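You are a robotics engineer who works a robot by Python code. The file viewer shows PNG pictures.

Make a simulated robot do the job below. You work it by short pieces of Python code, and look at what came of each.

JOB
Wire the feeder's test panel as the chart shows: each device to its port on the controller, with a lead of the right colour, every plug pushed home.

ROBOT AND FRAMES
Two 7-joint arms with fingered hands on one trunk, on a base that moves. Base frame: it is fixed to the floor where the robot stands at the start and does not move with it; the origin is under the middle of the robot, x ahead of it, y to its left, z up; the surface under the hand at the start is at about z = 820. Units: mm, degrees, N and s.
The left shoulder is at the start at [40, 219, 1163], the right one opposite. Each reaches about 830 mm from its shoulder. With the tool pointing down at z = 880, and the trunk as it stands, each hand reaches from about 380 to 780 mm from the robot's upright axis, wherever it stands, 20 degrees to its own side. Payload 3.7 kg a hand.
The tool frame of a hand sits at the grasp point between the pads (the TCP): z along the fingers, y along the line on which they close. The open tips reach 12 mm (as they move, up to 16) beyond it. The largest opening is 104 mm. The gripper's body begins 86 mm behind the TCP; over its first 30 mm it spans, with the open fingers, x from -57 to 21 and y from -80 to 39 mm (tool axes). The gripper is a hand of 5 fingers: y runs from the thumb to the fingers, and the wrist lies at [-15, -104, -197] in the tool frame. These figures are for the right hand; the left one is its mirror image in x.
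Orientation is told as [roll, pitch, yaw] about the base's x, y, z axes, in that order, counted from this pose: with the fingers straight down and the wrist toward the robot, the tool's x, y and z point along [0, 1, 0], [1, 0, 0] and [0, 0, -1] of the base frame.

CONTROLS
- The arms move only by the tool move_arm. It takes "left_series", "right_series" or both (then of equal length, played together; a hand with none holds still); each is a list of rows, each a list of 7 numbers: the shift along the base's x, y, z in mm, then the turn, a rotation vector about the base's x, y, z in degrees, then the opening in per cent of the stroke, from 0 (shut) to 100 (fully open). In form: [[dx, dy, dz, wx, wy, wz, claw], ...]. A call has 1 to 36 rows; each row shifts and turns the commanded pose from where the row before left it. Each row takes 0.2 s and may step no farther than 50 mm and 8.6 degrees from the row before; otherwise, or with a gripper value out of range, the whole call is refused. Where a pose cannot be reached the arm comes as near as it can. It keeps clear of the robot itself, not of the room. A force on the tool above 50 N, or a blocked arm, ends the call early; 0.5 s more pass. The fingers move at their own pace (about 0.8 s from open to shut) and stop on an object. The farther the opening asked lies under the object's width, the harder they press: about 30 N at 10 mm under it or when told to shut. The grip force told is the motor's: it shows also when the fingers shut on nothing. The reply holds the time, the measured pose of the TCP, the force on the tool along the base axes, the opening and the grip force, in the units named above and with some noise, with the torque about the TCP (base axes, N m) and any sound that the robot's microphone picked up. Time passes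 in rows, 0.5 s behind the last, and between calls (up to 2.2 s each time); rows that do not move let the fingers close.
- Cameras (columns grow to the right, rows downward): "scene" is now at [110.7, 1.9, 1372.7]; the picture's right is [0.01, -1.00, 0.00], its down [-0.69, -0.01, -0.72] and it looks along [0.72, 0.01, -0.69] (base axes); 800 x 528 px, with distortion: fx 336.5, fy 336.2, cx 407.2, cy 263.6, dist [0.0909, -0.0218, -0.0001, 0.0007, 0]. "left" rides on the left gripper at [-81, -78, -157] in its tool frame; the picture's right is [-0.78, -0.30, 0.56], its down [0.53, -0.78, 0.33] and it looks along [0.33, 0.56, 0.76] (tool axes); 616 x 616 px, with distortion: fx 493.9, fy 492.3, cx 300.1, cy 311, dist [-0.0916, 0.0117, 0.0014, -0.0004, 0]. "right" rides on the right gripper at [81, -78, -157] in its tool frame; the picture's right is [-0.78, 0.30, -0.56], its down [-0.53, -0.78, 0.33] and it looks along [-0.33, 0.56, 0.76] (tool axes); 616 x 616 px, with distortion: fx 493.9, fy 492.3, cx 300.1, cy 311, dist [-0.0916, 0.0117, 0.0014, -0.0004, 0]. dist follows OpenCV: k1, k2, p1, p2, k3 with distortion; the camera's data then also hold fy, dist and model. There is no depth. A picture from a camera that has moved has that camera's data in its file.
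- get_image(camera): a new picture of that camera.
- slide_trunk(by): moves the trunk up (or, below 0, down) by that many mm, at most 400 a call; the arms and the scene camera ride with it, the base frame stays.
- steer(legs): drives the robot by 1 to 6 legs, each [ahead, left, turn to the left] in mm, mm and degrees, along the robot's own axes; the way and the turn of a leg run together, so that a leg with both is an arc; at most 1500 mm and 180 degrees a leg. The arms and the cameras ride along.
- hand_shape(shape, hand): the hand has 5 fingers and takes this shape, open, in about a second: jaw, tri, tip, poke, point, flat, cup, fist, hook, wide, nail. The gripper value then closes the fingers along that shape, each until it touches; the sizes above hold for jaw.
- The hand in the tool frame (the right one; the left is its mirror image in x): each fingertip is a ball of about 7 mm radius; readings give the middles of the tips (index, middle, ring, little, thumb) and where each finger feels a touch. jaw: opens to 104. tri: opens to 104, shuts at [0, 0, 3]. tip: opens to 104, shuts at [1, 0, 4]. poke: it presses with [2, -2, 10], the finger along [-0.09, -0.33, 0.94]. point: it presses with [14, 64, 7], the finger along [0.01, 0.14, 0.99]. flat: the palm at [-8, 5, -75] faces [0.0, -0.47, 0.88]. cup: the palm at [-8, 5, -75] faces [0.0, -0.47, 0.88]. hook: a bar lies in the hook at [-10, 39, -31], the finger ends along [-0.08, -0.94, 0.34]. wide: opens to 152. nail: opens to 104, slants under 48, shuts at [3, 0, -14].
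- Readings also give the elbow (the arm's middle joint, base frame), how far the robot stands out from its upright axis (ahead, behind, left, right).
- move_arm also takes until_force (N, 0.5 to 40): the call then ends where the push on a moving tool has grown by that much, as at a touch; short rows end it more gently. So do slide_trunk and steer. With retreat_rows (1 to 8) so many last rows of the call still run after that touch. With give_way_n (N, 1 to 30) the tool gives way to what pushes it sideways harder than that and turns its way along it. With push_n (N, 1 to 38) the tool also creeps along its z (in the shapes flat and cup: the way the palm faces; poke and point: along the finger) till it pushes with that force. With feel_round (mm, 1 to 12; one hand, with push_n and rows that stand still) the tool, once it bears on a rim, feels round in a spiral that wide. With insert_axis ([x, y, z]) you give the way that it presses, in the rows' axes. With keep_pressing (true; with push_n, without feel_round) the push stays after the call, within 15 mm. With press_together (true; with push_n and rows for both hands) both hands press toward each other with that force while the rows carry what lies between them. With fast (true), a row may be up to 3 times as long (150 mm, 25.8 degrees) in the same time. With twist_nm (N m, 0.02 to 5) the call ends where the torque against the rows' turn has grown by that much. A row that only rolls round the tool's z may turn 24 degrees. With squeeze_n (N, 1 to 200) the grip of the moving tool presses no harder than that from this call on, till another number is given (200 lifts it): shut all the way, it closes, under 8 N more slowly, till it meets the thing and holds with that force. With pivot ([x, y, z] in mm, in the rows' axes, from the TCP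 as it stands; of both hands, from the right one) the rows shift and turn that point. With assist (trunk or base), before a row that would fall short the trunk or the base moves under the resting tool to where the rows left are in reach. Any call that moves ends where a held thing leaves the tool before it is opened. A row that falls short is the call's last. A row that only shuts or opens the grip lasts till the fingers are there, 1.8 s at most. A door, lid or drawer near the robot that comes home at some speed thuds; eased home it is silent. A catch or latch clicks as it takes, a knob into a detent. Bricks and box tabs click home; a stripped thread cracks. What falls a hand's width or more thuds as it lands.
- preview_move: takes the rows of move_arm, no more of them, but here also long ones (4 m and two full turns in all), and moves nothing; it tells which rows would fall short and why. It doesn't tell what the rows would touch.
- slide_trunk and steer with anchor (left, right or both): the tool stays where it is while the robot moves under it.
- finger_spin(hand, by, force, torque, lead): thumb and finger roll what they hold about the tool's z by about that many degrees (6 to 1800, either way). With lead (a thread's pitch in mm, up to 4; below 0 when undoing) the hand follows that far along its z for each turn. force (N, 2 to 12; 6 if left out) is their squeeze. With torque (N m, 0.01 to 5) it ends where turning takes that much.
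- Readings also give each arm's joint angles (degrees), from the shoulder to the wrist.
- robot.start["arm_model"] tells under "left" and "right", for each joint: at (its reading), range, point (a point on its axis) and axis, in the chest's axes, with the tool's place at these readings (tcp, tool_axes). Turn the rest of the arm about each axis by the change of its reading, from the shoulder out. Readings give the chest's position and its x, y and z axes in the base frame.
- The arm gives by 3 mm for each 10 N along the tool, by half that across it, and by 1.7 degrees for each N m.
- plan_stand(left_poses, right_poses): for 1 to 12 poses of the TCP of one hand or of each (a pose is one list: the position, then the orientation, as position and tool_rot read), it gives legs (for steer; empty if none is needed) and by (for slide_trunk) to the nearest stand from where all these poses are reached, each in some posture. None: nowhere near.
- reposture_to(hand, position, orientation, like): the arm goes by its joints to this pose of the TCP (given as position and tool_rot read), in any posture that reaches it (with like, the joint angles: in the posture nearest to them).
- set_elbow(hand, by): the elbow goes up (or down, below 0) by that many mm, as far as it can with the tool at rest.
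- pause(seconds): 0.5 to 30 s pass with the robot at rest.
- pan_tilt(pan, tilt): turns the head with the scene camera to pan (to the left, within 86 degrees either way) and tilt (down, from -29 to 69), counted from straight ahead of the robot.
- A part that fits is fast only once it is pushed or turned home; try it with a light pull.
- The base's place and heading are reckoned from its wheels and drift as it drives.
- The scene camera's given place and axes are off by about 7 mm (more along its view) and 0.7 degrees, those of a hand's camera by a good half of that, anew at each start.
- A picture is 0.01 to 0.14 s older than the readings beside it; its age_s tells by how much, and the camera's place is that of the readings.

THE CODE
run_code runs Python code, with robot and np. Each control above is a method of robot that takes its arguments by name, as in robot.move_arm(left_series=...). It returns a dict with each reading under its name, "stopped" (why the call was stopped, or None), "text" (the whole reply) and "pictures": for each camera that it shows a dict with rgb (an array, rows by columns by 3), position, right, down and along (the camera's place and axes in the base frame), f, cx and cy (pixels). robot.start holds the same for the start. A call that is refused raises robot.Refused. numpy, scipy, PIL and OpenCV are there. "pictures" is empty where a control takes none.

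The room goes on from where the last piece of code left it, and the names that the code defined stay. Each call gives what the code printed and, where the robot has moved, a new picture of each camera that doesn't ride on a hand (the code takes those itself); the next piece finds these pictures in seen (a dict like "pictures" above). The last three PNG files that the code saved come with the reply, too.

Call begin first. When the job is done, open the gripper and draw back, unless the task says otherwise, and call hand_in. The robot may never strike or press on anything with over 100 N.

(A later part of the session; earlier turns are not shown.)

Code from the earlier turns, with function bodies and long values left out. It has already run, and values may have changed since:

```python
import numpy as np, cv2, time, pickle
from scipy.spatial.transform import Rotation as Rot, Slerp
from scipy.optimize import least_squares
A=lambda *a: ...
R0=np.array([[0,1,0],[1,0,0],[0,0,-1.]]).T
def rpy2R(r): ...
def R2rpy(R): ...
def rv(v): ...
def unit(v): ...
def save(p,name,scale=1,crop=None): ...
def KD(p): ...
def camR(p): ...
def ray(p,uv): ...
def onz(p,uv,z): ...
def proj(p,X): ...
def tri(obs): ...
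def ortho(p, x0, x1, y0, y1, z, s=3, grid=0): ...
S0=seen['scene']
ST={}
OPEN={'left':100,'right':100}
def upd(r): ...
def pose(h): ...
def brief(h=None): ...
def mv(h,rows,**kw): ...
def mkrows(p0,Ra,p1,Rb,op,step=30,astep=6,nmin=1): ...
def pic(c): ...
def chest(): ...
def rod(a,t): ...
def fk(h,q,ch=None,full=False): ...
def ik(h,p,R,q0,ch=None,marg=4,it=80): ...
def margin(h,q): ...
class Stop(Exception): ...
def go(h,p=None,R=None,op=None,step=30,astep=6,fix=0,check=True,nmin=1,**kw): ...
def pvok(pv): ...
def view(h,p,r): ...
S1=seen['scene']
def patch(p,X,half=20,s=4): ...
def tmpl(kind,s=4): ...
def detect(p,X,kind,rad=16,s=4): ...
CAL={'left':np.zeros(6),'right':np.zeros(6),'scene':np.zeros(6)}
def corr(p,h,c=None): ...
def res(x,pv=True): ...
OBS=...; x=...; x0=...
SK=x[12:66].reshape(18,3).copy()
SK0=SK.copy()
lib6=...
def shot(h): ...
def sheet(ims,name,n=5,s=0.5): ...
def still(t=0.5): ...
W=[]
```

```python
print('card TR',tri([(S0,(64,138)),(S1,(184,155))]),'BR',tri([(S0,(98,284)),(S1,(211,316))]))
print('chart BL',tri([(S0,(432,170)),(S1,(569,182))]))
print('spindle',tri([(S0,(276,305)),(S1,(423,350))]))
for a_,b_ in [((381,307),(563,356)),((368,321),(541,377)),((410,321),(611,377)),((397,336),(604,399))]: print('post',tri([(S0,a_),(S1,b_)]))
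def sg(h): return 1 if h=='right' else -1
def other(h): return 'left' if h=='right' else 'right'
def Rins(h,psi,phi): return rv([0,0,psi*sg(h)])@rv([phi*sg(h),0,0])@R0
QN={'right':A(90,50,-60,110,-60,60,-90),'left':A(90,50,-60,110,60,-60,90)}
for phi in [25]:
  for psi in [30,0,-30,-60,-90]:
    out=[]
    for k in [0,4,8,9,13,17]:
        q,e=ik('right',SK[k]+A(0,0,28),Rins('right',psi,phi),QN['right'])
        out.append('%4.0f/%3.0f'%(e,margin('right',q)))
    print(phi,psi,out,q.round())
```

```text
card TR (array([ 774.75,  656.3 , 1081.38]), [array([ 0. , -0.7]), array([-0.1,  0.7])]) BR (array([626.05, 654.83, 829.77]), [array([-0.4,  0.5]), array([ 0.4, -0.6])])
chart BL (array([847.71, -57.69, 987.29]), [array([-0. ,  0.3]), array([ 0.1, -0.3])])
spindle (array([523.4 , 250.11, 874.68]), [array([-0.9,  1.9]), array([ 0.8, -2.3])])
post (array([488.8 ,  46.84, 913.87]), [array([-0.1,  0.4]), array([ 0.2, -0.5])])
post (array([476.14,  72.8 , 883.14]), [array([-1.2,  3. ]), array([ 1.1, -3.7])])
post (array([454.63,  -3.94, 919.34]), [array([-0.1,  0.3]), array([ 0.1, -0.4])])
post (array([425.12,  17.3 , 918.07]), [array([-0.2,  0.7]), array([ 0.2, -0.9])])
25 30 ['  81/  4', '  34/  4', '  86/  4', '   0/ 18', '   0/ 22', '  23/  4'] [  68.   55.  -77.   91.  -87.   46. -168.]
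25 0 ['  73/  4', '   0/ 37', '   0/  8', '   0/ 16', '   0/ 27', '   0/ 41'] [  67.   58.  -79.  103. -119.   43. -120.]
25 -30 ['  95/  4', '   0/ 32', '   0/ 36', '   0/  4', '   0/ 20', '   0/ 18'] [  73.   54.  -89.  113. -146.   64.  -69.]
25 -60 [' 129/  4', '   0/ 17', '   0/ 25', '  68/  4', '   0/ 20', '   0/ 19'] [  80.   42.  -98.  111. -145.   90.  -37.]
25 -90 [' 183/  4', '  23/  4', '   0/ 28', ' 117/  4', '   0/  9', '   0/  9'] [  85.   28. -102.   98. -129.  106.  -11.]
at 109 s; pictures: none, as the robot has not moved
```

```python
lib7=r'''
def sg(h): return 1 if h=='right' else -1
def other(h): return 'left' if h=='right' else 'right'
def Rins(h,psi,phi): return rv([0,0,psi*sg(h)])@rv([phi*sg(h),0,0])@R0
QN={'right':A(90,50,-60,110,-60,60,-90),'left':A(90,50,-60,110,60,-60,90)}
def hsph(h,w=15):
    u=w/2+7
    S=[(0,-u,3,7.5),(0,-u-7,-10,9),(0,-u-13,-24,10),(0,-42,-45,15),(0,-50,-70,19),(0,-50,-95,22),
       (0,u,4,7.5),(1,u+7,-8,8),(2,u+13,-22,9),(4,max(34,u+12),-42,10),(6,30,-62,11),(8,22,-85,15),
       (-9,-4,-46,8),(-10,12,-38,9),(-11,28,-46,11),(-25,-7,-55,8),(-27,10,-46,9),(-29,25,-54,11),(-37,-8,-62,8),(-43,5,-55,9),(-47,18,-65,11),
       (-15,15,-85,24),(-38,5,-92,20),(-15,-15,-108,34),(-15,-45,-130,38),(-15,-75,-160,42),(-15,-104,-197,62),
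       (88,-90,-173,32),(60,-95,-180,16),(35,-95,-180,16)]
    S=A(S); S[:,0]*=sg(h); return S
def hworld(h,p,R,w=15):
    S=hsph(h,w); return np.c_[p+S[:,:3]@R.T,S[:,3]]
def armsph(h,q,ch=None):
    t,T,pts,ax=fk(h,q,ch,True)
    return np.vstack([np.c_[np.linspace(pts[5],pts[3],7)[1:],[52,52,52,52,58,70]],np.c_[np.linspace(pts[3],pts[1],6)[1:],[55]*5]])
def ssd(a,b): return (np.linalg.norm(a[:,None,:3]-b[None,:,:3],axis=2)-a[:,None,3]-b[None,:,3]).min()
def boxd(S,c,hs,R=np.eye(3)):
    l=np.abs((S[:,:3]-c)@R)-hs
    return np.linalg.norm(np.maximum(l,0),axis=1)+np.minimum(l.max(1),0)-S[:,3]
RP=rv([0,0,-1.53]); _t=np.degrees(np.arctan2(149,255))
ENV={'table':(A(665,0,800),A(320,1500,20),RP),'wall':(A(1075,0,1000),A(100,2000,1000),RP),
 'ctrl':(A(643,286,838),A(30,238,17),RP),'dev':(A(780,282,848),A(36,298,29),RP),
 'card':(A(700,860,953),A(4,205,150),rv([0,_t,0])),'cardfoot':(A(725,860,822),A(100,205,3),np.eye(3)),
 'chart':(A(855,-260,1130),A(15,205,145),np.eye(3)),'chartlegs':(A(850,-260,900),A(12,135,85),np.eye(3)),
 'spindle':(A(520,250,848),A(18,18,30),np.eye(3)),'posts':(A(458,30,870),A(42,45,50),np.eye(3)),
 'block':(A(445,528,832),A(45,45,14),np.eye(3)),'alu':(A(485,690,838),A(50,50,20),np.eye(3)),
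 'tray':(A(645,-455,845),A(92,295,25),RP),'key':(A(715,-700,880),A(25,70,60),np.eye(3)),'jig':(A(450,-445,838),A(55,85,20),np.eye(3))}
def envd(S,skip=()):
    d={k:boxd(S,*v).min() for k,v in ENV.items() if k not in skip}
    k=min(d,key=d.get); return d[k],k
def bodyd(S,ch=None):
    c,R=ch if ch is not None else chest()
    return min(boxd(S,c+R@A(20,0,-100),A(110,150,200),R).min(),boxd(S,c+R@A(40,0,190),A(100,100,90),R).min())
# plug frame: n = nose tip, a = unit axis pointing to the nose
SA,SB=17.0,37.0
def poseA(h,n,a,z):
    z=unit(z-a*(a@z)); x=-a*sg(h); y=np.cross(z,x); R=np.array([x,y,z]).T
    return n-a*SA-z*3.5,R
def poseB(h,n,a,u,phi):
    # u: unit, across the plug, from the plug toward B's body
    u=unit(u-a*(a@u)); c,s=np.cos(np.radians(phi)),np.sin(np.radians(phi))
    z=c*a-s*u; x=(-s*a-c*u)*sg(h); y=np.cross(z,x); R=np.array([x,y,z]).T
    return n-a*SB-z*3.5,R
def dirv(az,el): az,el=np.radians([az,el]); return A(np.cos(az)*np.cos(el),np.sin(az)*np.cos(el),np.sin(el))
'''
open('lib7.py','w').write(lib7); exec(lib7)
ch=chest(); out=[]
t0=time.time()
for P in [(480,0,-100),(520,0,-180),(560,0,-100),(480,0,-200)]:
  n=ch[0]+A(P)
  for az in [0,30,60]:
    for el in [-20,-45]:
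      a=dirv(az,el); u0=unit(np.cross(a,[0,0,1]))
      for rb in [-30,0,30]:
        u=rv(-a*rb)@u0
        pB,RB=poseB('right',n,a,u,25); qB,eB=ik('right',pB,RB,QN['right'],ch,it=40)
        if eB>1: continue
        for ra in [0,30,60]:
          zA=rv(a*ra)@u0
          pA,RA=poseA('left',n,a,zA); qA,eA=ik('left',pA,RA,QN['left'],ch,it=40)
          if eA>1: continue
          sA=np.vstack([hworld('left',pA,RA)[3:6],hworld('left',pA,RA)[9:],armsph('left',qA)]); sB=np.vstack([hworld('right',pB,RB),armsph('right',qB)])
          out.append((min(margin('left',qA),margin('right',qB)),P,az,el,rb,ra,round(ssd(sA,sB)),round(envd(np.vstack([sA,sB]))[0]),qA.round().astype(int).tolist(),qB.round().astype(int).tolist(),u.round(2),zA.round(2)))
out.sort(key=lambda o:-o[0]); print(len(out),time.time()-t0)
for o in out[:14]: print(round(o[0]),*o[1:])
```

```text
138 2.5757646560668945
34 (560, 0, -100) 60 -20 -30 0 32 46 [46, 26, -73, 103, -78, -59, 134] [63, 44, -81, 91, -130, -35, -119] [ 0.66 -0.58 -0.47] [ 0.87 -0.5   0.  ]
34 (560, 0, -100) 60 -20 -30 60 29 46 [80, 37, -75, 109, 41, -45, 69] [63, 44, -81, 91, -130, -35, -119] [ 0.66 -0.58 -0.47] [ 0.28 -0.51 -0.81]
32 (480, 0, -200) 60 -20 -30 0 32 -60 [33, 27, -82, 102, -94, -70, 139] [46, 47, -80, 97, -132, -42, -132] [ 0.66 -0.58 -0.47] [ 0.87 -0.5   0.  ]
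31 (520, 0, -180) 60 -20 -30 0 32 -31 [36, 25, -78, 99, -91, -65, 141] [57, 45, -88, 91, -126, -45, -130] [ 0.66 -0.58 -0.47] [ 0.87 -0.5   0.  ]
29 (560, 0, -100) 30 -45 0 0 34 25 [21, 14, -29, 105, -54, -2, 128] [68, 47, -67, 111, -135, 19, -130] [ 0.5  -0.87  0.  ] [ 0.5  -0.87  0.  ]
29 (560, 0, -100) 30 -45 0 30 29 137 [65, 43, -73, 100, 39, 3, 78] [68, 47, -67, 111, -135, 19, -130] [ 0.5  -0.87  0.  ] [ 0.13 -0.93 -0.35]
29 (560, 0, -100) 30 -45 0 60 25 137 [69, 31, -57, 78, 118, -50, -4] [68, 47, -67, 111, -135, 19, -130] [ 0.5  -0.87  0.  ] [-0.28 -0.74 -0.61]
27 (560, 0, -100) 60 -20 -30 30 34 46 [58, 36, -71, 117, -22, -47, 102] [63, 44, -81, 91, -130, -35, -119] [ 0.66 -0.58 -0.47] [ 0.66 -0.58 -0.47]
27 (520, 0, -180) 60 -20 -30 60 29 -31 [68, 40, -78, 117, 23, -45, 78] [57, 45, -88, 91, -126, -45, -130] [ 0.66 -0.58 -0.47] [ 0.28 -0.51 -0.81]
27 (480, 0, -100) 60 -20 -30 0 32 18 [45, 30, -82, 117, -77, -70, 124] [46, 51, -65, 110, -131, -26, -128] [ 0.66 -0.58 -0.47] [ 0.87 -0.5   0.  ]
26 (520, 0, -180) 60 -20 -30 30 34 -31 [45, 37, -73, 118, -41, -46, 109] [57, 45, -88, 91, -126, -45, -130] [ 0.66 -0.58 -0.47] [ 0.66 -0.58 -0.47]
24 (480, 0, -200) 60 -45 -30 60 29 28 [54, 46, -71, 120, 20, -30, 94] [68, 54, -92, 112, -109, -12, -142] [ 0.57 -0.74 -0.35] [ 0.13 -0.78 -0.61]
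24 (480, 0, -100) 60 -45 -30 0 32 48 [47, 24, -84, 120, -65, -86, 134] [65, 56, -70, 118, -98, 7, -146] [ 0.57 -0.74 -0.35] [ 0.87 -0.5   0.  ]
24 (480, 0, -200) 60 -45 -30 0 32 4 [33, 22, -82, 106, -80, -80, 148] [68, 54, -92, 112, -109, -12, -142] [ 0.57 -0.74 -0.35] [ 0.87 -0.5   0.  ]
at 109 s; pictures: none, as the robot has not moved
```

```python
lib7+=r'''
def marg2(h,q): return min(margin(h,q),q[5]*sg(h))
def swivel(h,q,p,R,ch,d):
    t,T,pts,ax=fk(h,q,ch,True); J=np.vstack([np.cross(ax,t-pts).T/200,ax.T])
    nv=np.linalg.svd(J)[2][-1]; nv=nv*np.sign(nv[2])*sg(h)*sg(h)
    return ik(h,p,R,q+d*nv,ch,it=10)
def ikbest(h,p,R,ch=None,q0=None):
    q,e=ik(h,p,R,QN[h] if q0 is None else q0,ch,it=40)
    if e>1: return q,-e
    sc=lambda q: min(marg2(h,q),envd(armsph(h,q,ch))[0]/2,bodyd(armsph(h,q,ch)[:7],ch))
    best=(sc(q),q)
    for d in (12,-12):
        qq=q
        for i in range(8):
            qq,e=swivel(h,qq,p,R,ch,d)
            if e>1: break
            s=sc(qq)
            if s>best[0]: best=(s,qq)
            elif s<best[0]-10: break
    return best[1],best[0]
'''
open('lib7.py','w').write(lib7); exec(lib7)
out=[];t0=time.time()
for P in [(460,0,-140),(520,0,-140),(500,-60,-140),(500,60,-140)]:
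  n=ch[0]+A(P)
  for az in [0,25,50]:
    for el in [-30,-45,-60]:
      a=dirv(az,el); u0=unit(np.cross(a,[0,0,1]))
      for rb in [-20,10]:
        u=rv(-a*rb)@u0
        pB,RB=poseB('right',n,a,u,22); qB,mB=ikbest('right',pB,RB,ch)
        if mB<10: continue
        for ra in [30,60,85]:
          zA=rv(a*ra)@u0
          pA,RA=poseA('left',n,a,zA); qA,mA=ikbest('left',pA,RA,ch)
          if mA<10: continue
          sA=np.vstack([hworld('left',pA,RA)[3:6],hworld('left',pA,RA)[9:],armsph('left',qA)]); sB=np.vstack([hworld('right',pB,RB),armsph('right',qB)])
          out.append((min(mA,mB),P,az,el,rb,ra,round(ssd(sA,sB)),round(ssd(hworld('left',pA,RA),sB)),qA.round().astype(int).tolist(),qB.round().astype(int).tolist()))
out.sort(key=lambda o:-o[0]); print(len(out),time.time()-t0)
for o in out[:25]: print(round(o[0]),*o[1:])
```

```text
57 6.101937770843506
31 (520, 0, -140) 50 -60 -20 60 27 6 [43, 33, -39, 103, 80, -38, 39] [65, 45, -62, 111, -111, 34, -141]
31 (520, 0, -140) 50 -60 -20 85 25 9 [63, 30, -52, 79, 112, -60, 15] [65, 45, -62, 111, -111, 34, -141]
30 (500, 60, -140) 50 -60 -20 60 27 6 [35, 39, -28, 108, 88, -44, 31] [74, 40, -74, 114, -130, 33, -117]
30 (500, 60, -140) 50 -60 -20 85 25 9 [56, 36, -41, 85, 112, -67, 15] [74, 40, -74, 114, -130, 33, -117]
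29 (520, 0, -140) 25 -60 10 60 25 10 [56, 28, -45, 77, 120, -59, -1] [83, 46, -80, 115, -124, 33, -131]
29 (520, 0, -140) 25 -60 10 85 26 12 [78, 15, -67, 43, 135, -86, -15] [83, 46, -80, 115, -124, 33, -131]
28 (500, 60, -140) 25 -60 10 60 25 10 [49, 33, -35, 82, 118, -67, -1] [80, 37, -78, 116, -136, 42, -120]
27 (500, 60, -140) 25 -60 10 85 26 12 [75, 26, -66, 54, 137, -87, -14] [80, 37, -78, 116, -136, 42, -120]
26 (520, 0, -140) 50 -60 -20 30 32 5 [30, 32, -45, 118, -6, -29, 109] [65, 45, -62, 111, -111, 34, -141]
24 (500, -60, -140) 25 -60 10 60 25 10 [60, 27, -57, 82, 121, -47, 2] [86, 59, -84, 120, -113, 27, -140]
24 (500, -60, -140) 25 -60 10 85 26 12 [74, 11, -60, 50, 126, -81, -8] [86, 59, -84, 120, -113, 27, -140]
23 (520, 0, -140) 25 -45 10 60 25 10 [59, 31, -50, 84, 115, -54, -6] [49, 43, -50, 121, -139, 33, -146]
23 (520, 0, -140) 25 -45 10 85 26 12 [80, 21, -70, 58, 128, -77, -15] [49, 43, -50, 121, -139, 33, -146]
23 (500, 60, -140) 50 -45 -20 60 27 6 [45, 47, -42, 112, 80, -37, 34] [45, 36, -50, 116, -137, 26, -134]
23 (500, 60, -140) 50 -45 -20 85 25 9 [66, 41, -55, 91, 107, -61, 16] [45, 36, -50, 116, -137, 26, -134]
23 (500, 60, -140) 0 -60 -20 30 32 5 [42, 32, -31, 80, 131, -63, -15] [124, 2, -122, 121, -141, 83, -18]
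22 (500, -60, -140) 50 -60 -20 30 32 5 [47, 31, -69, 119, -26, -43, 136] [74, 60, -73, 115, -96, 24, -150]
22 (500, -60, -140) 50 -60 -20 60 27 6 [47, 29, -48, 106, 64, -35, 55] [74, 60, -73, 115, -96, 24, -150]
22 (500, -60, -140) 50 -60 -20 85 25 9 [67, 27, -63, 84, 113, -49, 21] [74, 60, -73, 115, -96, 24, -150]
22 (500, 60, -140) 0 -60 -20 60 27 6 [71, 24, -61, 49, 142, -91, -25] [124, 2, -122, 121, -141, 83, -18]
21 (500, -60, -140) 25 -60 10 30 27 6 [35, 26, -42, 105, 75, -21, 32] [86, 59, -84, 120, -113, 27, -140]
20 (500, 60, -140) 50 -60 -20 30 32 5 [39, 52, -58, 124, -26, -27, 144] [74, 40, -74, 114, -130, 33, -117]
20 (500, 60, -140) 50 -45 -20 30 32 5 [41, 53, -61, 124, -31, -27, 134] [45, 36, -50, 116, -137, 26, -134]
19 (460, 0, -140) 50 -60 -20 60 27 6 [47, 46, -53, 117, 70, -27, 58] [94, 54, -98, 125, -140, 20, -97]
19 (460, 0, -140) 50 -60 -20 85 25 9 [59, 38, -54, 96, 110, -53, 24] [94, 54, -98, 125, -140, 20, -97]
at 109 s; pictures: none, as the robot has not moved
```

```python
lib8=r'''
from scipy.ndimage import map_coordinates, gaussian_filter
from scipy.optimize import minimize
PRO=dict(rn=4.5,rm=7.5,rb=7.25,s1=10.5,s2=22.5,s3=43.5,s4=47,s5=57.5,r4=4.3,r5=3.0)
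def outline(p,n,a,pro=None):
    g=PRO if pro is None else pro
    c=p['position']; v=c-(n-a*28); al=v@a; vp=v-a*al; d=np.linalg.norm(vp); e1=vp/d; e2=np.cross(a,e1)
    P=[];T=[];Wt=[]
    def side(s0,s1,r0,r1,w):
        for s in np.linspace(s0,s1,max(2,int((s1-s0)/1.3))):
            r=r0+(r1-r0)*(s-s0)/(s1-s0); k=r/d
            for sgn in(1,-1):
                P.append(n-a*s+r*(e1*k+sgn*e2*np.sqrt(1-k*k))); T.append(a); Wt.append(w)
    def ring(s,r,w,far=False):
        for t in np.radians(np.linspace(-70,70,int(r*1.6)))+(np.pi if far else 0):
            P.append(n-a*s+r*(e1*np.cos(t)+e2*np.sin(t))); T.append(-e1*np.sin(t)+e2*np.cos(t)); Wt.append(w)
    hid=max(0,-al/d*3)
    if 2+hid<g['s1']-1: side(1.8,g['s1']-0.8-hid,g['rn'],g['rn'],1)
    side(g['s1']+1,g['s2']-0.8,g['rm'],g['rm'],1)
    side(g['s2']+1,g['s3']-0.8,g['rb'],g['rb'],1)
    hid=max(0,al/d*3)
    if g['s4']+hid<g['s5']-2: side(g['s4']+hid,g['s5']-0.5,g['r4'],g['r5'],1)
    ring(g['s2'],g['rb']+0.1,1.5)
    ring(0.4,g['rn']-0.7,0.7,far=al>0)
    ring(g['s1']+0.2,g['rm']-0.2,0.5)
    P=A(P);T=A(T); uv=proj(p,P); t=proj(p,P+T*0.5)-uv; t/=np.linalg.norm(t,axis=1)[:,None]+1e-9
    return P,uv,np.c_[-t[:,1],t[:,0]],A(Wt)
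def visible(p,P,occ):
    if occ is None or len(occ)==0: return np.ones(len(P),bool)
    c=p['position']; D=P-c; L=np.linalg.norm(D,axis=1); D=D/L[:,None]
    o=occ[:,:3]-c; t=D@o.T; d2=(o*o).sum(1)[None]-t*t
    return ~((d2<(occ[:,3]+0.5)**2)&(t>20)&(t<L[:,None]+2)).any(1)
def grads(p,sig):
    key='g%.1f'%sig
    if key not in p:
        im=np.sqrt(p['rgb'].astype(np.float32)+8)*12
        im=cv2.GaussianBlur(im,(0,0),sig)
        p[key]=np.dstack([cv2.Sobel(im,cv2.CV_32F,1,0,ksize=3),cv2.Sobel(im,cv2.CV_32F,0,1,ksize=3)])/8*np.sqrt(sig*sig+1)
    return p[key]
def samp(G,uv):
    H,W=G.shape[:2]; u=np.clip(uv[:,0],0,W-1.001); v=np.clip(uv[:,1],0,H-1.001); i=v.astype(int); j=u.astype(int); fv=(v-i)[:,None]; fu=(u-j)[:,None]
    o=G[i,j]*(1-fu)*(1-fv)+G[i,j+1]*fu*(1-fv)+G[i+1,j]*(1-fu)*fv+G[i+1,j+1]*fu*fv
    return o*((uv[:,0]>0)&(uv[:,0]<W-1)&(uv[:,1]>0)&(uv[:,1]<H-1))[:,None]
def escore(p,uv,nr,w,sig):
    g=samp(grads(p,sig),uv); gn=np.linalg.norm(g[:,:3]*nr[:,:1]+g[:,3:]*nr[:,1:],axis=1); gt=np.linalg.norm(g[:,:3]*nr[:,1:]-g[:,3:]*nr[:,:1],axis=1)
    m=np.maximum(gn-gt,0); return (w*m/(m+8)).sum()
def fitplug(ps,n,a,table=False,sp=2.5,sa=8,occ=None,ns=400,seed=0):
    rng=np.random.default_rng(seed); a=unit(a); mid=n-a*30
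    e1=unit(np.cross(a,[0,0,1])) if abs(a[2])<0.9 else unit(np.cross(a,[1,0,0])); e2=np.cross(a,e1)
    def un(x,mid,a):
        if table: x=A(x[0],x[1],0,x[2],0)
        aa=unit(a+np.radians(sa)*(x[3]*e1+x[4]*e2)); return mid+sp*(x[0]*a+x[1]*e1+x[2]*e2)+aa*30,aa
    nd=3 if table else 5; x=np.zeros(nd)
    for stage,sig in enumerate([2.0,1.2,0.8]):
        n0,a0=un(x,mid,a); b1=unit(e1-a0*(a0@e1)); F0=np.array([a0,b1,np.cross(a0,b1)]); M=[]
        for p in ps:
            P,uv,nr,w=outline(p,n0,a0); k=visible(p,P,p.get('occ',occ)); M.append(((P[k]-n0)@F0.T,nr[k],w[k]))
        def f(x):
            n1,a1=un(x,mid,a); b=unit(e1-a1*(a1@e1)); F=np.array([a1,b,np.cross(a1,b)])
            return -sum(escore(p,proj(p,n1+L@F).reshape(-1,2),nr,w,sig) for p,(L,nr,w) in zip(ps,M) if len(w))+0.5*(x@x)
        X=[x]+list(x+rng.normal(size=(ns if stage==0 else 40,nd))*[1,0.25,0.1][stage]); fs=[f(y) for y in X]; best=None
        for i in np.argsort(fs)[:(5 if stage==0 else 2)]:
            r=minimize(f,X[i],method='Nelder-Mead',options=dict(initial_simplex=np.vstack([X[i],X[i]+np.eye(nd)*0.2]),xatol=0.01,fatol=0.02,maxfev=300))
            if best is None or r.fun<best.fun: best=r
        x=best.x
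    n1,a1=un(x,mid,a); return n1,a1,-best.fun/max(1,sum(m[2].sum() for m in M))
def overlay(p,plugs,half=45,size=400,occ=None,center=None):
    n,a=plugs[0]; c=n-a*28 if center is None else center; uv=proj(p,c); hw=half*p['f']/((c-p['position'])@p['along']); s=size/(2*hw)
    Mx=A([[s,0,size/2-uv[0]*s],[0,s,size/2-uv[1]*s]])
    im=cv2.warpAffine(p['rgb'],Mx,(size,size),flags=cv2.INTER_CUBIC); im=(255*(im/255)**0.75).astype(np.uint8)
    for n,a in plugs:
        P,uv,nr,w=outline(p,n,a); k=visible(p,P,p.get('occ',occ))
        for q,kk in zip(uv,k): cv2.circle(im,tuple(int(round(t)) for t in Mx@np.r_[q,1]),1,(255,0,0) if kk else (0,160,255),-1)
    return im
def azel(a): return np.degrees([np.arctan2(a[1],a[0]),np.arcsin(a[2])]).round(1)
'''
open('lib8.py','w').write(lib8); exec(lib8)
t0=time.time()
F=[]
for n in [A(559.5,629,827.5),A(519.5,624,827.5)]:
    f=fitplug(W,n,dirv(97,0),table=False,sp=1.5,sa=4); print(f[0],azel(f[1]),f[2]); F.append(f[:2])
print(time.time()-t0)
sheet([overlay(w,[f],36,500) for f in F for w in W[1:]],'a.png',2,1)
```

```text
[559.56 627.62 829.84] [98.   4.1] 0.5111563625233373
[519.69 622.72 829.18] [97.9  3.3] 0.5239150625652882
3.8834550380706787
at 109 s; pictures: a.png
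```

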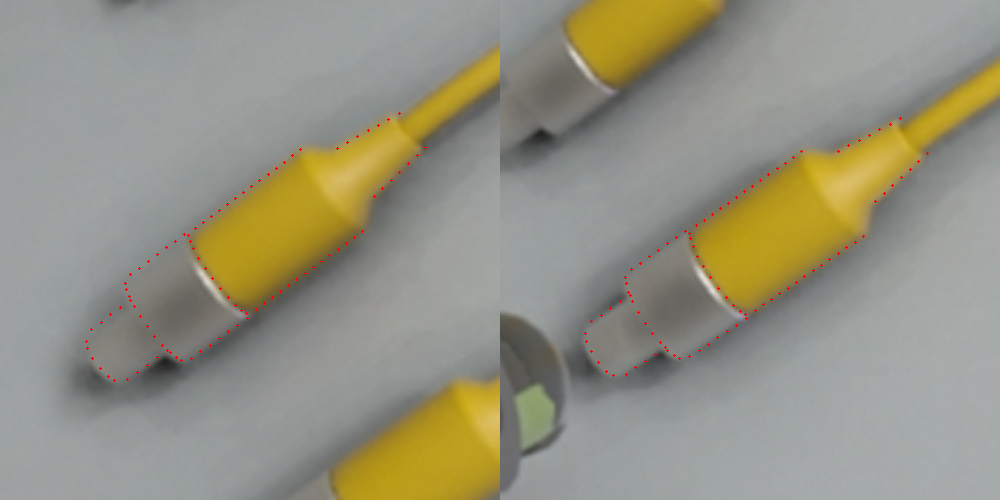

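```python
PRO['rb']=7.1
lib9=r'''
def register(ps,rad=10,use=None):
    global SK
    src=[];dst=[]
    for p in ps:
        for k,X in enumerate(SK):
            if k in USED or (use is not None and k not in use): continue
            if not visible(p,X[None],p.get('occ'))[0]: continue
            uv,sc,Y=detect(p,X,'dev' if k<9 else 'port',rad)
            if sc>(0.88 if k<9 else 0.78): src.append(k);dst.append(Y)
    if len(src)<3: print('register: too few',src); return None
    src=np.array(src);dst=A(dst); c=SK[src].mean(0)
    f=lambda x: np.r_[(((SK[src]-c)@rv([0,0,x[2]]).T+c+A(x[0],x[1],0))-dst)[:,:2].ravel(),x[2]*0.5]
    d=np.median(dst-SK[src],0); s=least_squares(f,[d[0],d[1],0],loss='cauchy',f_scale=0.4); x=s.x
    print('reg',len(src),x,'res',np.abs(s.fun).mean().round(2),np.abs(s.fun).max().round(2))
    T=lambda P: (P-c)@rv([0,0,x[2]]).T+c+A(x[0],x[1],0)
    SK=T(SK); return T
def allocc():
    return np.vstack([hworld(h,*pose(h),ST[h+'_grip_width']) [:27] for h in('left','right')])
def shot(h):
    p=corr(pic(h),h); p['h']=h; o=allocc(); 
    p['occ']=o[np.linalg.norm(o[:,:3]-p['position'],axis=1)>o[:,3]+20]; return p
'''
USED=set()
open('lib9.py','w').write(lib9); exec(lib9)
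go('left',[540,560,1000],op=24)
go('right',[560,60,1050],rpy2R([15,-15,0]),op=35)
r=upd(robot.steer(legs=[[0,110,0]]))
print(r['robot x, y, heading'],r['stands out'])
go('left',[560,600,960]); still()
pL=shot('left'); pR=shot('right'); T=register([pL,pR]); brief()
for p in (pL,pR): 
    print([ (k,(detect(p,X,'dev' if k<9 else 'port',4)[2]-X)[:2].round(1).tolist()) for k,X in enumerate(SK) if detect(p,X,'dev' if k<9 else 'port',4)[1]>0.85])
```

```text
[115.1, 386.8, -0.2] [483.0, 347.0, 592.0, 590.0]
reg 14 [-0.5  -0.61 -0.09] res 0.46 1.73
left p [559.5, 601.3, 961.5] rot [0.0, 0.2, 0.0] F [-0.1, -1.1, -0.3] w 23.8 gf 0.1 q [112, 60, -115, 129, 58, -67, 78] stop None
right p [559.3, 168.2, 1050.6] rot [15.1, -15.0, -0.3] F [0.8, 0.0, 0.2] w 35.6 gf 0.0 q [125, 76, -117, 136, -123, 53, -103] stop None
[(0, [0.8, -0.8]), (1, [0.9, -1.3]), (2, [0.8, -1.6]), (9, [-0.0, -1.4]), (10, [0.1, -1.7])]
[(2, [-0.6, -0.0]), (3, [-0.5, 0.1]), (4, [-0.3, 0.3]), (5, [0.0, 0.5]), (6, [-0.0, 0.6]), (12, [-0.2, -0.3]), (13, [-0.0, -0.1]), (14, [0.1, 0.0]), (15, [0.2, 0.2])]
at 115 s; pictures: scene
```

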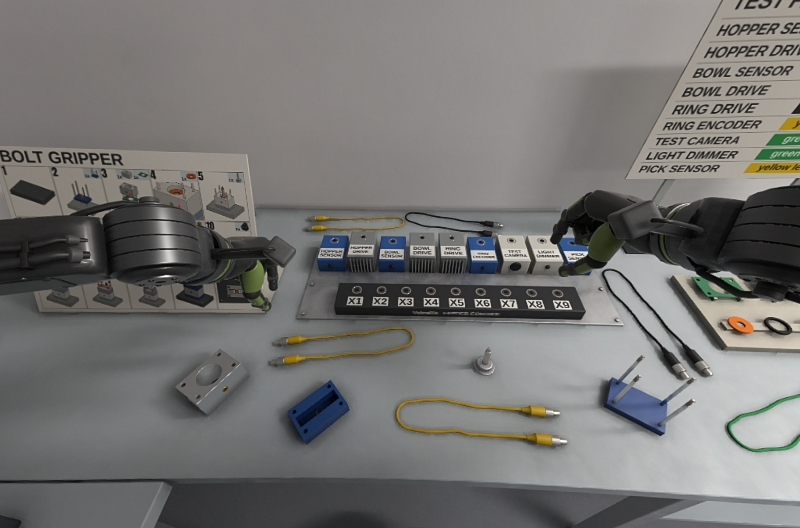

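```python
ZP=827.5
def flat(n,a):
    mid=n-a*30; a=unit([a[0],a[1],0]); mid[2]=ZP; return mid+a*30,a
n,a=flat(*F[0])
def pickpose(h,n,a):
    p,R=poseA(h,n,a,A(0,0,-1))
    R=R@rv([-2,0,0])   # level the two tips
    return n-a*SA-R[:,2]*3.5,R
pp,Rp=pickpose('left',n,a); print(pp,R2rpy(Rp),[ (Rp@A(t))[2] for t in (ST['left_fingertips'][0],ST['left_fingertips'][4])])
go('left',pp+A(0,0,35),Rp,op=24,step=20); still()
ps=[shot('left'),shot('left')]
n,a,sc=fitplug(ps[:1],n,a,table=True); print(n,azel(a),sc)
n2,a2,sc=fitplug(ps[1:],n,a,table=True); print(n2,azel(a2),sc)
sheet([overlay(ps[0],[(n,a)],60,616),ps[0]],'a.png',2,1); brief('left'); print(ST['left_fingertips'])
```

```text
[561.8  610.85 831.  ] [ 0. -2.  8.] [np.float64(-3.3274929713883643), np.float64(-3.7961014978092162)]
[557.96 626.48 827.5 ] [97.  0.] 0.5447561418021135
[557.95 626.44 827.5 ] [97.  0.] 0.5450436140011199
left p [561.2, 609.6, 865.7] rot [-0.1, -2.3, 7.8] F [0.2, 0.7, 0.0] w 23.8 gf 0.1 q [97, 56, -121, 127, 35, -67, 97] stop None
[[-0.6, 19.2, 4.0], [9.1, -4.4, -46.9], [24.7, -7.3, -55.5], [36.4, -7.8, -61.7], [-0.3, -20.0, 3.1]]
at 117 s; pictures: scene, a.png
```

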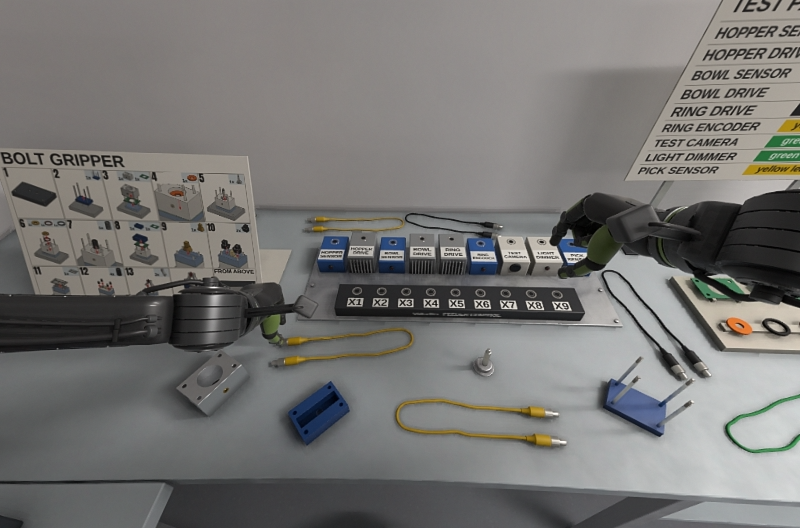

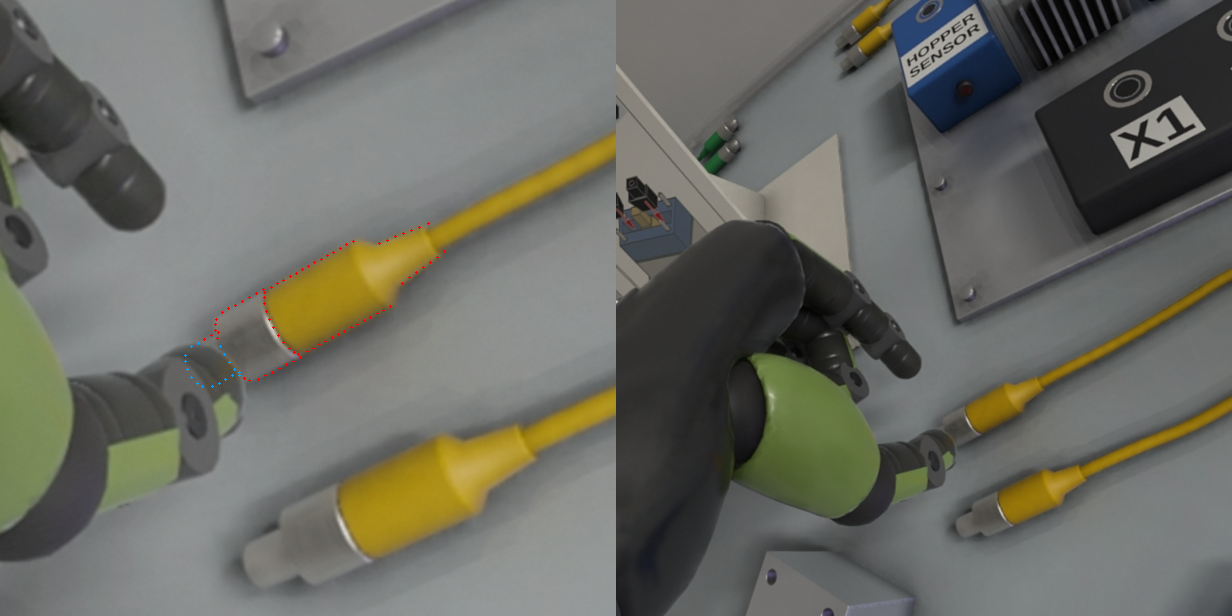

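```python
pp,Rp=pickpose('left',n,a)
go('left',pp+A(0,0,6),Rp,step=10,fix=1); brief('left')
r=mv('left',[[0,0,-1,0,0,0,24]]*10,until_force=2.5); brief('left'); print(r['text'][:300])
```

```text
left p [559.9, 609.0, 836.1] rot [0.0, -2.1, 6.9] F [0.2, -0.2, 0.5] w 23.8 gf 0.1 q [92, 56, -121, 125, 30, -65, 99] stop None
left p [561.3, 609.8, 832.6] rot [0.0, -2.1, 6.9] F [0.6, 0.0, 0.4] w 24.2 gf 0.0 q [91, 55, -121, 125, 29, -65, 99] stop stopped in row 6 (left hand): the force on the tool changed by as much as was asked; the commanded pose now lies on the row's line, as far along as the tool got
time: 120.3
left_position: [561.3, 609.8, 832.6]
left_tool_rot: [0.0, -2.1, 6.9]
left_wrist_force: [0.6, 0.0, 0.4]
left_torque: [0.0, -0.01, 0.02]
left_grip_width: 24.2
left_gripper_force: 0.0
left_shape: tip
left_fingertips: [[-0.6, 19.2, 4.0], [9.1, -4.4, -46.9], [24.7, -7.3, -55.5], [36.4, -7.8,
at 120 s; pictures: scene
```

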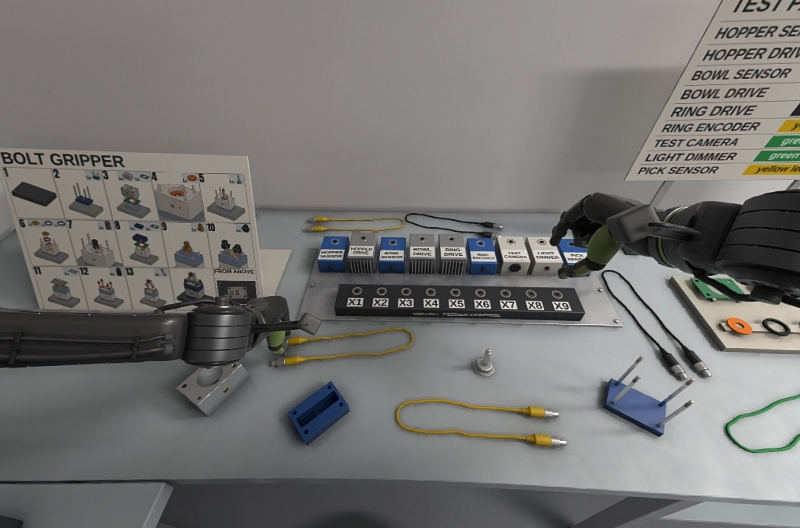

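```python
for i in range(4):
    r=still(); print(r['left_position'],r.get('left_mean force'))
r=mv('left',[[0,0,-0.5,0,0,0,24]]*8,until_force=3); brief('left')
for i in range(3):
    r=still(); print(r['left_position'],r.get('left_mean force'))
print(r['text'][:700])
p=shot('left'); f=fitplug([p],n,a,table=True); print(f); save(overlay(p,[f[:2]],50,500),'a.png')
```

```text
[561.1, 609.6, 832.6] [0.6, -0.2, 0.26]
[561.2, 609.6, 832.6] [0.29, -0.08, 0.21]
[561.2, 609.6, 832.6] [0.29, -0.1, 0.11]
[561.2, 609.6, 832.6] [0.11, 0.48, 0.25]
left p [559.8, 608.2, 832.5] rot [-0.1, -2.0, 6.8] F [0.2, 0.5, 2.0] w 22.8 gf 0.0 q [91, 55, -121, 125, 29, -65, 99] stop stopped in row 5 (left hand): the force on the tool changed by as much as was asked; the commanded pose now lies on the row's line, as far along as the tool got
[559.5, 608.7, 832.3] [0.38, -0.13, 1.79]
[559.5, 607.0, 833.2] [0.02, 0.0, 2.3]
[559.5, 607.0, 833.0] [0.38, -0.13, 1.55]
time: 125.5
left_position: [559.5, 607.0, 833.0]
left_tool_rot: [-0.1, -2.0, 6.8]
left_wrist_force: [0.2, -0.1, 2.0]
left_mean force: [0.38, -0.13, 1.55]
left_torque: [-0.02, 0.07, 0.01]
left_grip_width: 24.8
left_gripper_force: 0.0
left_shape: tip
left_fingertips: [[-0.6, 19.2, 4.0], [9.1, -4.4, -46.9], [24.7, -7.3, -55.5], [36.4, -7.8, -61.7], [-0.1, -21.1, 2.3]]
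left_touch: [-, -, -, -, [-3.9, -23.8, 12.4]]
left_joint angles: [91.3, 55.3, -121.2, 124.7, 29.0, -64.8, 99.1]
left_elbow: [351.2, 857.8, 1157.5]
right_position: [559.0, 168.1, 1050.7]
right_tool_rot: [15.1, -14.9, -0.2]
right_wrist_force: [-0.4, 0.6, 0.1]
right_mean force: [0.36, 0.43, -0.32]
right_torque: [0.01, 0.03, 0.01]
rig
(array([559.18, 626.53, 827.5 ]), array([-0.13,  0.99,  0.  ]), np.float64(0.5353576090874871))
at 125 s; pictures: scene, a.png
```

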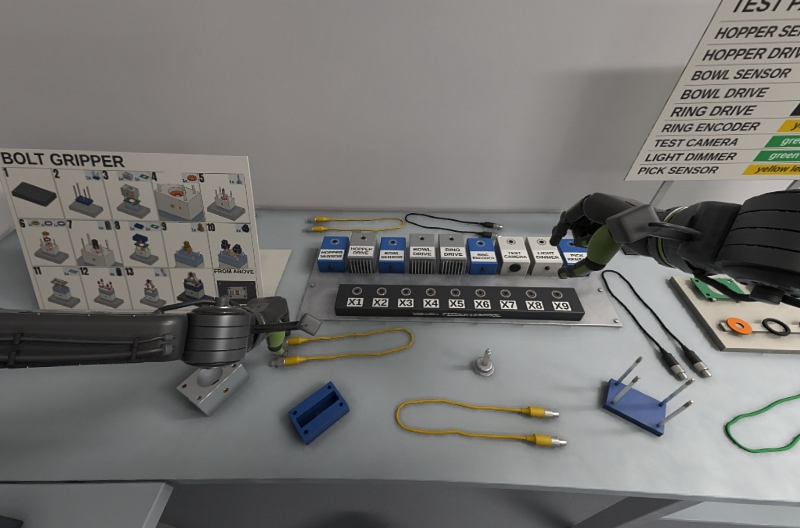

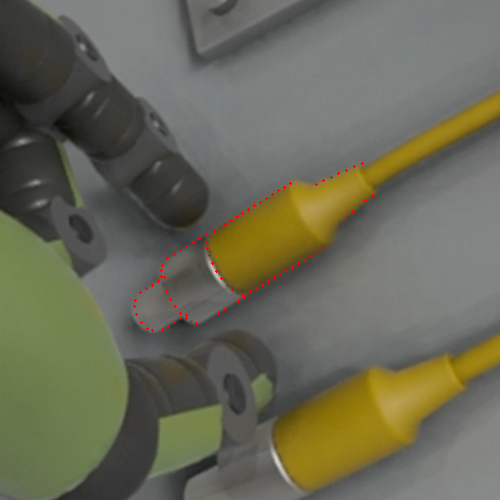

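```python
def pickpose(h,n,a):
    p,R=poseA(h,n,a,A(0,0,-1))
    R=R@rv([1,0,0])
    p=n-a*SA; p[2]=832.0
    return p,R
pp,Rp=pickpose('left',*f[:2]); print(pp,[ (Rp@A(t))[2] for t in (ST['left_fingertips'][0],ST['left_fingertips'][4])])
p0,Ra=pose('left'); w=np.degrees(Rot.from_matrix(Rp@Ra.T).as_rotvec()); print(w)
r=mv('left',[[0.5,0.8,-0.3,*w,24]]); brief('left'); print(r.get('left_touch'))
r=mv('left',[[0,0,0,0,0,0,0]]*2,squeeze_n=12); brief('left'); print(r['left_fingertips'],r.get('left_touch'))
p1=shot('left')
r=mv('left',[[0,0,5,0,0,0,0]]*3+[[0,0,12,0,0,0,0]]*3); brief('left'); print(r['left_fingertips'],r.get('left_touch'))
p2=shot('left')
def held(h,rel): p,R=pose(h); return p+R@rel[0],R@rel[1]
def relof(h,n,a): p,R=pose(h); return R.T@(n-p),R.T@a
relA=(A(SA,0,4.5),A(1,0,0))
n,a=held('left',relA); f2=fitplug([p2],n,a,sp=1.5,sa=6); print(relof('left',*f2[:2]),f2[2])
sheet([overlay(p1,[f[:2]],50,500),overlay(p2,[f2[:2]],50,500)],'a.png',2,1)
```

```text
[561.31 609.66 832.  ] [np.float64(-4.334476984221409), np.float64(-1.9314039230330176)]
[-0.27  2.99  0.42]
left p [559.2, 610.1, 833.1] rot [0.2, 0.8, 7.3] F [0.6, -0.5, -0.1] w 24.8 gf 0.0 q [92, 55, -121, 123, 34, -64, 96] stop None
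[[-3.5, 21.5, 13.3], None, None, None, None]
left p [558.8, 609.9, 832.9] rot [0.2, 0.8, 7.3] F [0.0, -0.1, -0.3] w 9.1 gf 12.1 q [92, 55, -121, 123, 34, -64, 96] stop None
[[-0.8, 10.5, 3.9], [9.3, -3.1, -54.3], [25.6, -6.9, -61.0], [35.8, -8.4, -67.4], [0.0, -12.2, 3.5]] [[-0.7, 5.6, 4.3], None, None, None, [-0.3, -8.2, 3.3]]
left p [558.8, 609.8, 884.2] rot [0.2, 0.7, 7.3] F [0.0, -0.5, -0.5] w 9.1 gf 12.3 q [99, 57, -117, 127, 43, -68, 91] stop None
[[-0.8, 10.5, 3.9], [8.2, -1.4, -58.4], [24.7, -4.2, -65.4], [36.6, -5.4, -70.0], [0.0, -12.2, 3.5]] [[-1.4, 5.7, 4.6], None, None, None, [-0.1, -7.9, 3.0]]
(array([15.96,  1.05,  6.92]), array([1.  , 0.05, 0.05])) 0.6088053314205571
at 129 s; pictures: scene, a.png
```

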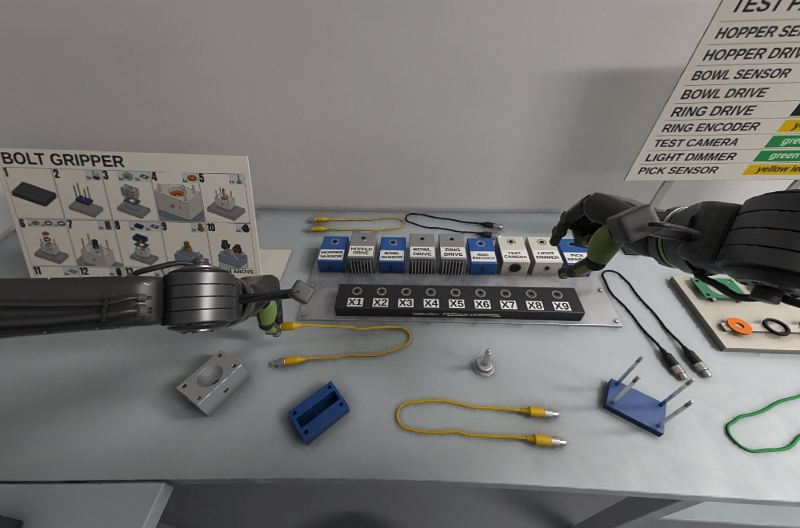

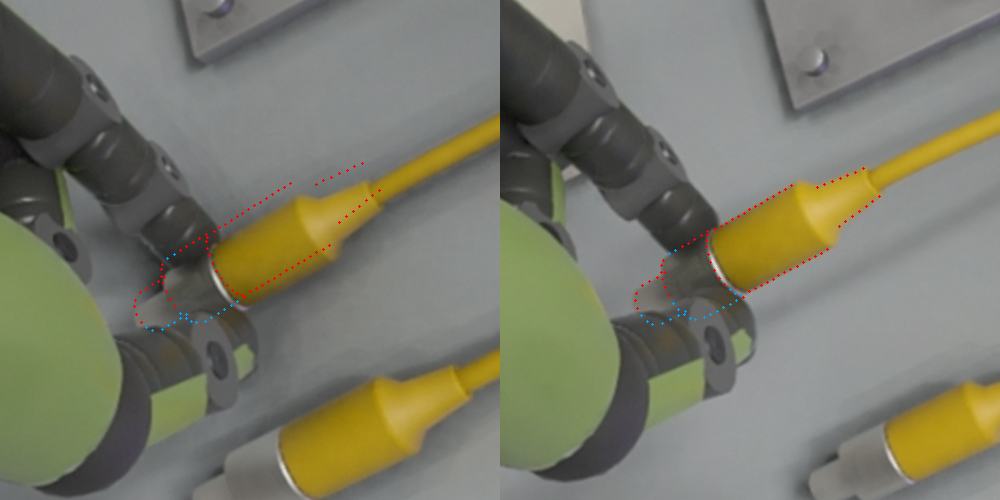

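```python
lib10=r'''
def held(h,rel): p,R=pose(h); return p+R@rel[0],R@rel[1]
def relof(h,n,a): p,R=pose(h); return R.T@(n-p),R.T@a
def pathrows(h,wps,op=None,step=45,astep=8):
    p,R=pose(h); rows=[]
    for p1,R1 in wps:
        rows+=mkrows(p,R,A(p1),R1,OPEN[h] if op is None else op,step,astep); p,R=A(p1),R1
    return [[float(x) for x in r] for r in rows]
def pvpath(h,wps):
    rows=pathrows(h,wps)
    if len(rows)>36: rows=pathrows(h,wps,step=2000,astep=179)
    t=robot.preview_move(**{h+'_series':rows})['text'].split('\n')[0]
    return 'ok' if 'every row is in reach' in t else '%d rows: '%len(rows)+t[22:150]
def hplan(hA,n,az,el,rb,ra,phi=22):
    hB=other(hA); s=sg(hB); a=dirv(az*s,el); u0=unit(np.cross(a,[0,0,1]))*s
    u=rv(-a*rb*s)@u0; zA=rv(a*ra*s)@u0
    return a,u,poseA(hA,n,a,zA),poseB(hB,n,a,u,phi)
def inspose(h,rel,S,psi,phi=22,up=0):
    R=Rins(h,psi,phi); a=R@rel[1]; w=np.cross(a,[0,0,-1]); ang=np.arctan2(np.linalg.norm(w),-a[2])
    R=Rot.from_rotvec(unit(w+1e-12)*ang).as_matrix()@R
    return S+A(0,0,up)-R@rel[0],R
'''
open('lib10.py','w').write(lib10); exec(lib10)
nH=chest()[0]+A(520,0,-140)
for az,el,rb,ra in [(25,-45,10,60),(25,-45,0,45),(40,-45,0,60),(25,-30,0,60),(10,-45,0,45),(25,-60,10,60)]:
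    a,u,(pA,RA),(pB,RB)=hplan('left',nH,az,el,rb,ra)
    relB=(RB.T@(nH-pB),RB.T@a)
    print(az,el,rb,ra,R2rpy(RA),R2rpy(RB))
    print('  A',pvpath('left',[(pA,RA),(pA-RA[:,2]*90,RA)]))
    print('  B',pvpath('right',[(pB-RB[:,2]*90,RB),(pB,RB),inspose('right',relB,SK[11],0,up=60),inspose('right',relB,SK[11],0,up=-10)]))
```

```text
25 -45 10 60 [-49.11 -20.7  -42.79] [ 12.15 -44.14  39.  ]
  A ok
  B ok
25 -45 0 45 [-54.74 -30.   -29.74] [ 22. -45.  25.]
  A ok
  B ok
40 -45 0 60 [-49.11 -20.7  -27.79] [ 22. -45.  40.]
  A ok
  B ok
25 -30 0 60 [-33.69 -25.66 -48.9 ] [ 22. -60.  25.]
  A ok
  B ok
10 -45 0 45 [-54.74 -30.   -44.74] [ 22. -45.  10.]
  A ok
  B 15 rows: short: row 4, 5, 7 (row 4: joint 4 at its end (1 is at the shoulder); short by 35.0 mm and 7.0 degrees; another posture of the a
25 -60 10 60 [-63.43 -14.48 -38.43] [ 16.27 -29.5   36.51]
  A ok
  B ok
at 129 s; pictures: scene
```

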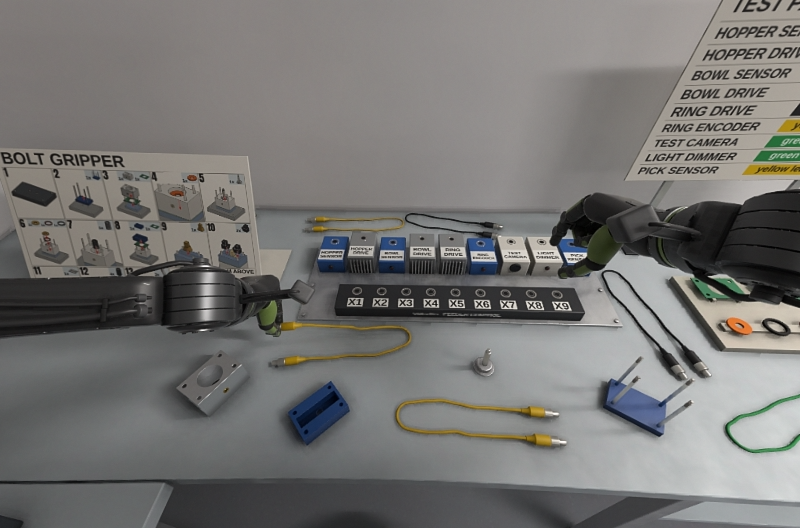

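```python
lib10+=r'''
def simpath(h,wps,skip=(),w=None):
    p,R=pose(h); q=A(ST[h+'_joint angles']); o=other(h); w=ST[h+'_grip_width'] if w is None else w
    so=np.vstack([hworld(o,*pose(o),ST[o+'_grip_width']),armsph(o,ST[o+'_joint angles'])])
    me=(1e9,'');mo=1e9;ma=(1e9,'')
    for row in pathrows(h,wps,step=20,astep=6):
        p=p+row[:3]; R=rv(row[3:6])@R; q,e=ik(h,p,R,q,it=15)
        sh=hworld(h,p,R,w); sa=armsph(h,q)
        me=min(me,envd(sh,skip)); ma=min(ma,envd(sa,skip)); mo=min(mo,ssd(np.vstack([sh,sa]),so))
    return me,ma,mo
def sgo(h,p=None,R=None,ce=8,co=15,skip=(),**kw):
    p0,Ra=pose(h); p=p0 if p is None else A(p); R=Ra if R is None else R
    me,ma,mo=simpath(h,[(p,R)],skip)
    if me[0]<ce or ma[0]<25 or mo<co: raise Stop('clearance hand %.0f %s, arm %.0f %s, other %.0f'%(*me,*ma,mo))
    r=go(h,p,R,**kw)
    d=envd(armsph(h,ST[h+'_joint angles']))
    if d[0]<30: print('NOTE arm near',d)
    return r
'''
open('lib10.py','w').write(lib10); exec(lib10)
a,u,(pA,RA),(pB,RB)=hplan('left',nH,25,-45,0,60)
sgo('left',[580,560,950],step=20)
sgo('left',pA,RA,step=20,astep=5)
still(1); brief(); print(ST['left_touch'])
sheet([shot('left'),shot('right')],'a.png',2,1)
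```

```text
left p [627.8, 385.5, 1035.8] rot [-49.4, -20.9, -42.8] F [-0.2, -0.6, -0.7] w 9.0 gf 12.0 q [72, 38, -72, 84, 136, -43, -17] stop None
right p [559.4, 166.7, 1048.1] rot [15.2, -14.9, -0.2] F [-0.2, -0.9, -0.4] w 35.6 gf 0.0 q [124, 76, -118, 137, -125, 53, -102] stop None
[[-1.1, 6.2, 3.6], None, None, None, [0.0, -7.5, 2.7]]
at 137 s; pictures: scene, a.png
```

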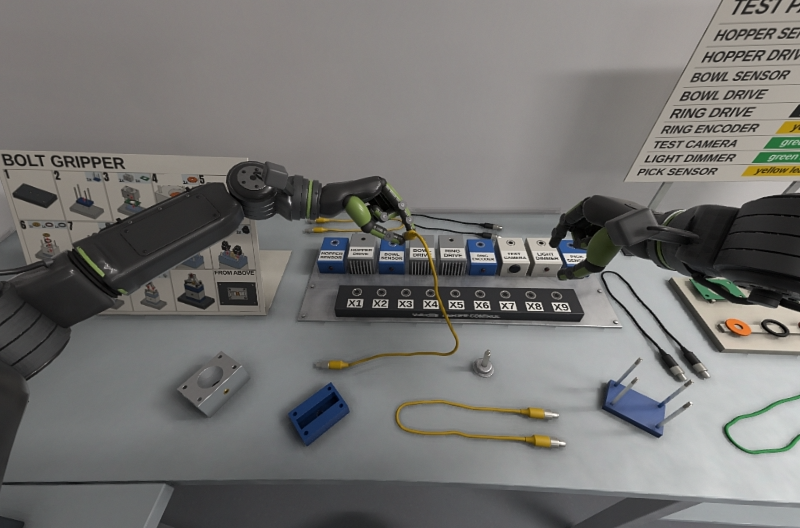

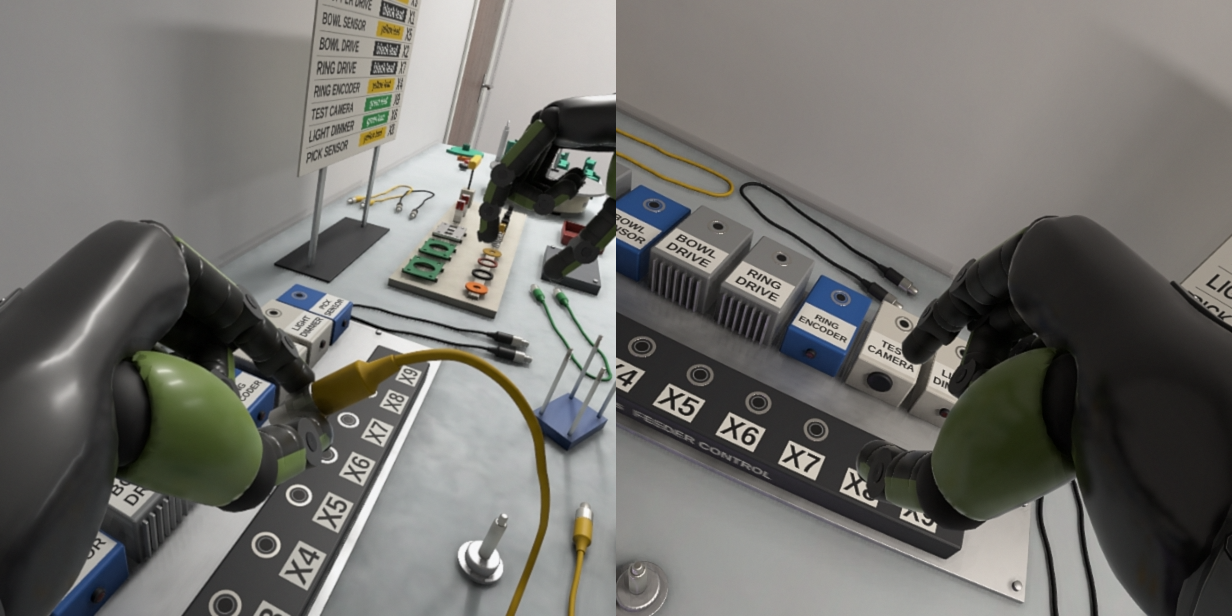

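```python
relA=(A(16,-0.8,3.8),A(1,0,0))
sgo('right',pB-RB[:,2]*45+u*50,RB,op=34,step=20,astep=5); still()
ps=[shot('left'),shot('right')]
n,a=held('left',relA); f=fitplug(ps,n,a,sp=1.5,sa=6); print(relof('left',*f[:2]),f[2]); brief()
sheet([overlay(p,[f[:2]],50,616) for p in ps]+ps,'a.png',2,0.8)
```

```text
(array([13.64, -2.68, -1.25]), array([ 0.97, -0.09, -0.24])) 0.43892597527118427
left p [628.4, 387.2, 1036.0] rot [-49.4, -20.9, -42.8] F [0.2, 0.1, -0.8] w 9.0 gf 12.1 q [73, 38, -73, 84, 137, -43, -18] stop None
right p [615.2, 302.9, 1080.3] rot [22.0, -44.8, 24.9] F [0.0, 0.2, -0.3] w 35.6 gf 0.1 q [76, 64, -80, 125, -165, 20, -96] stop None
at 142 s; pictures: scene, a.png
```

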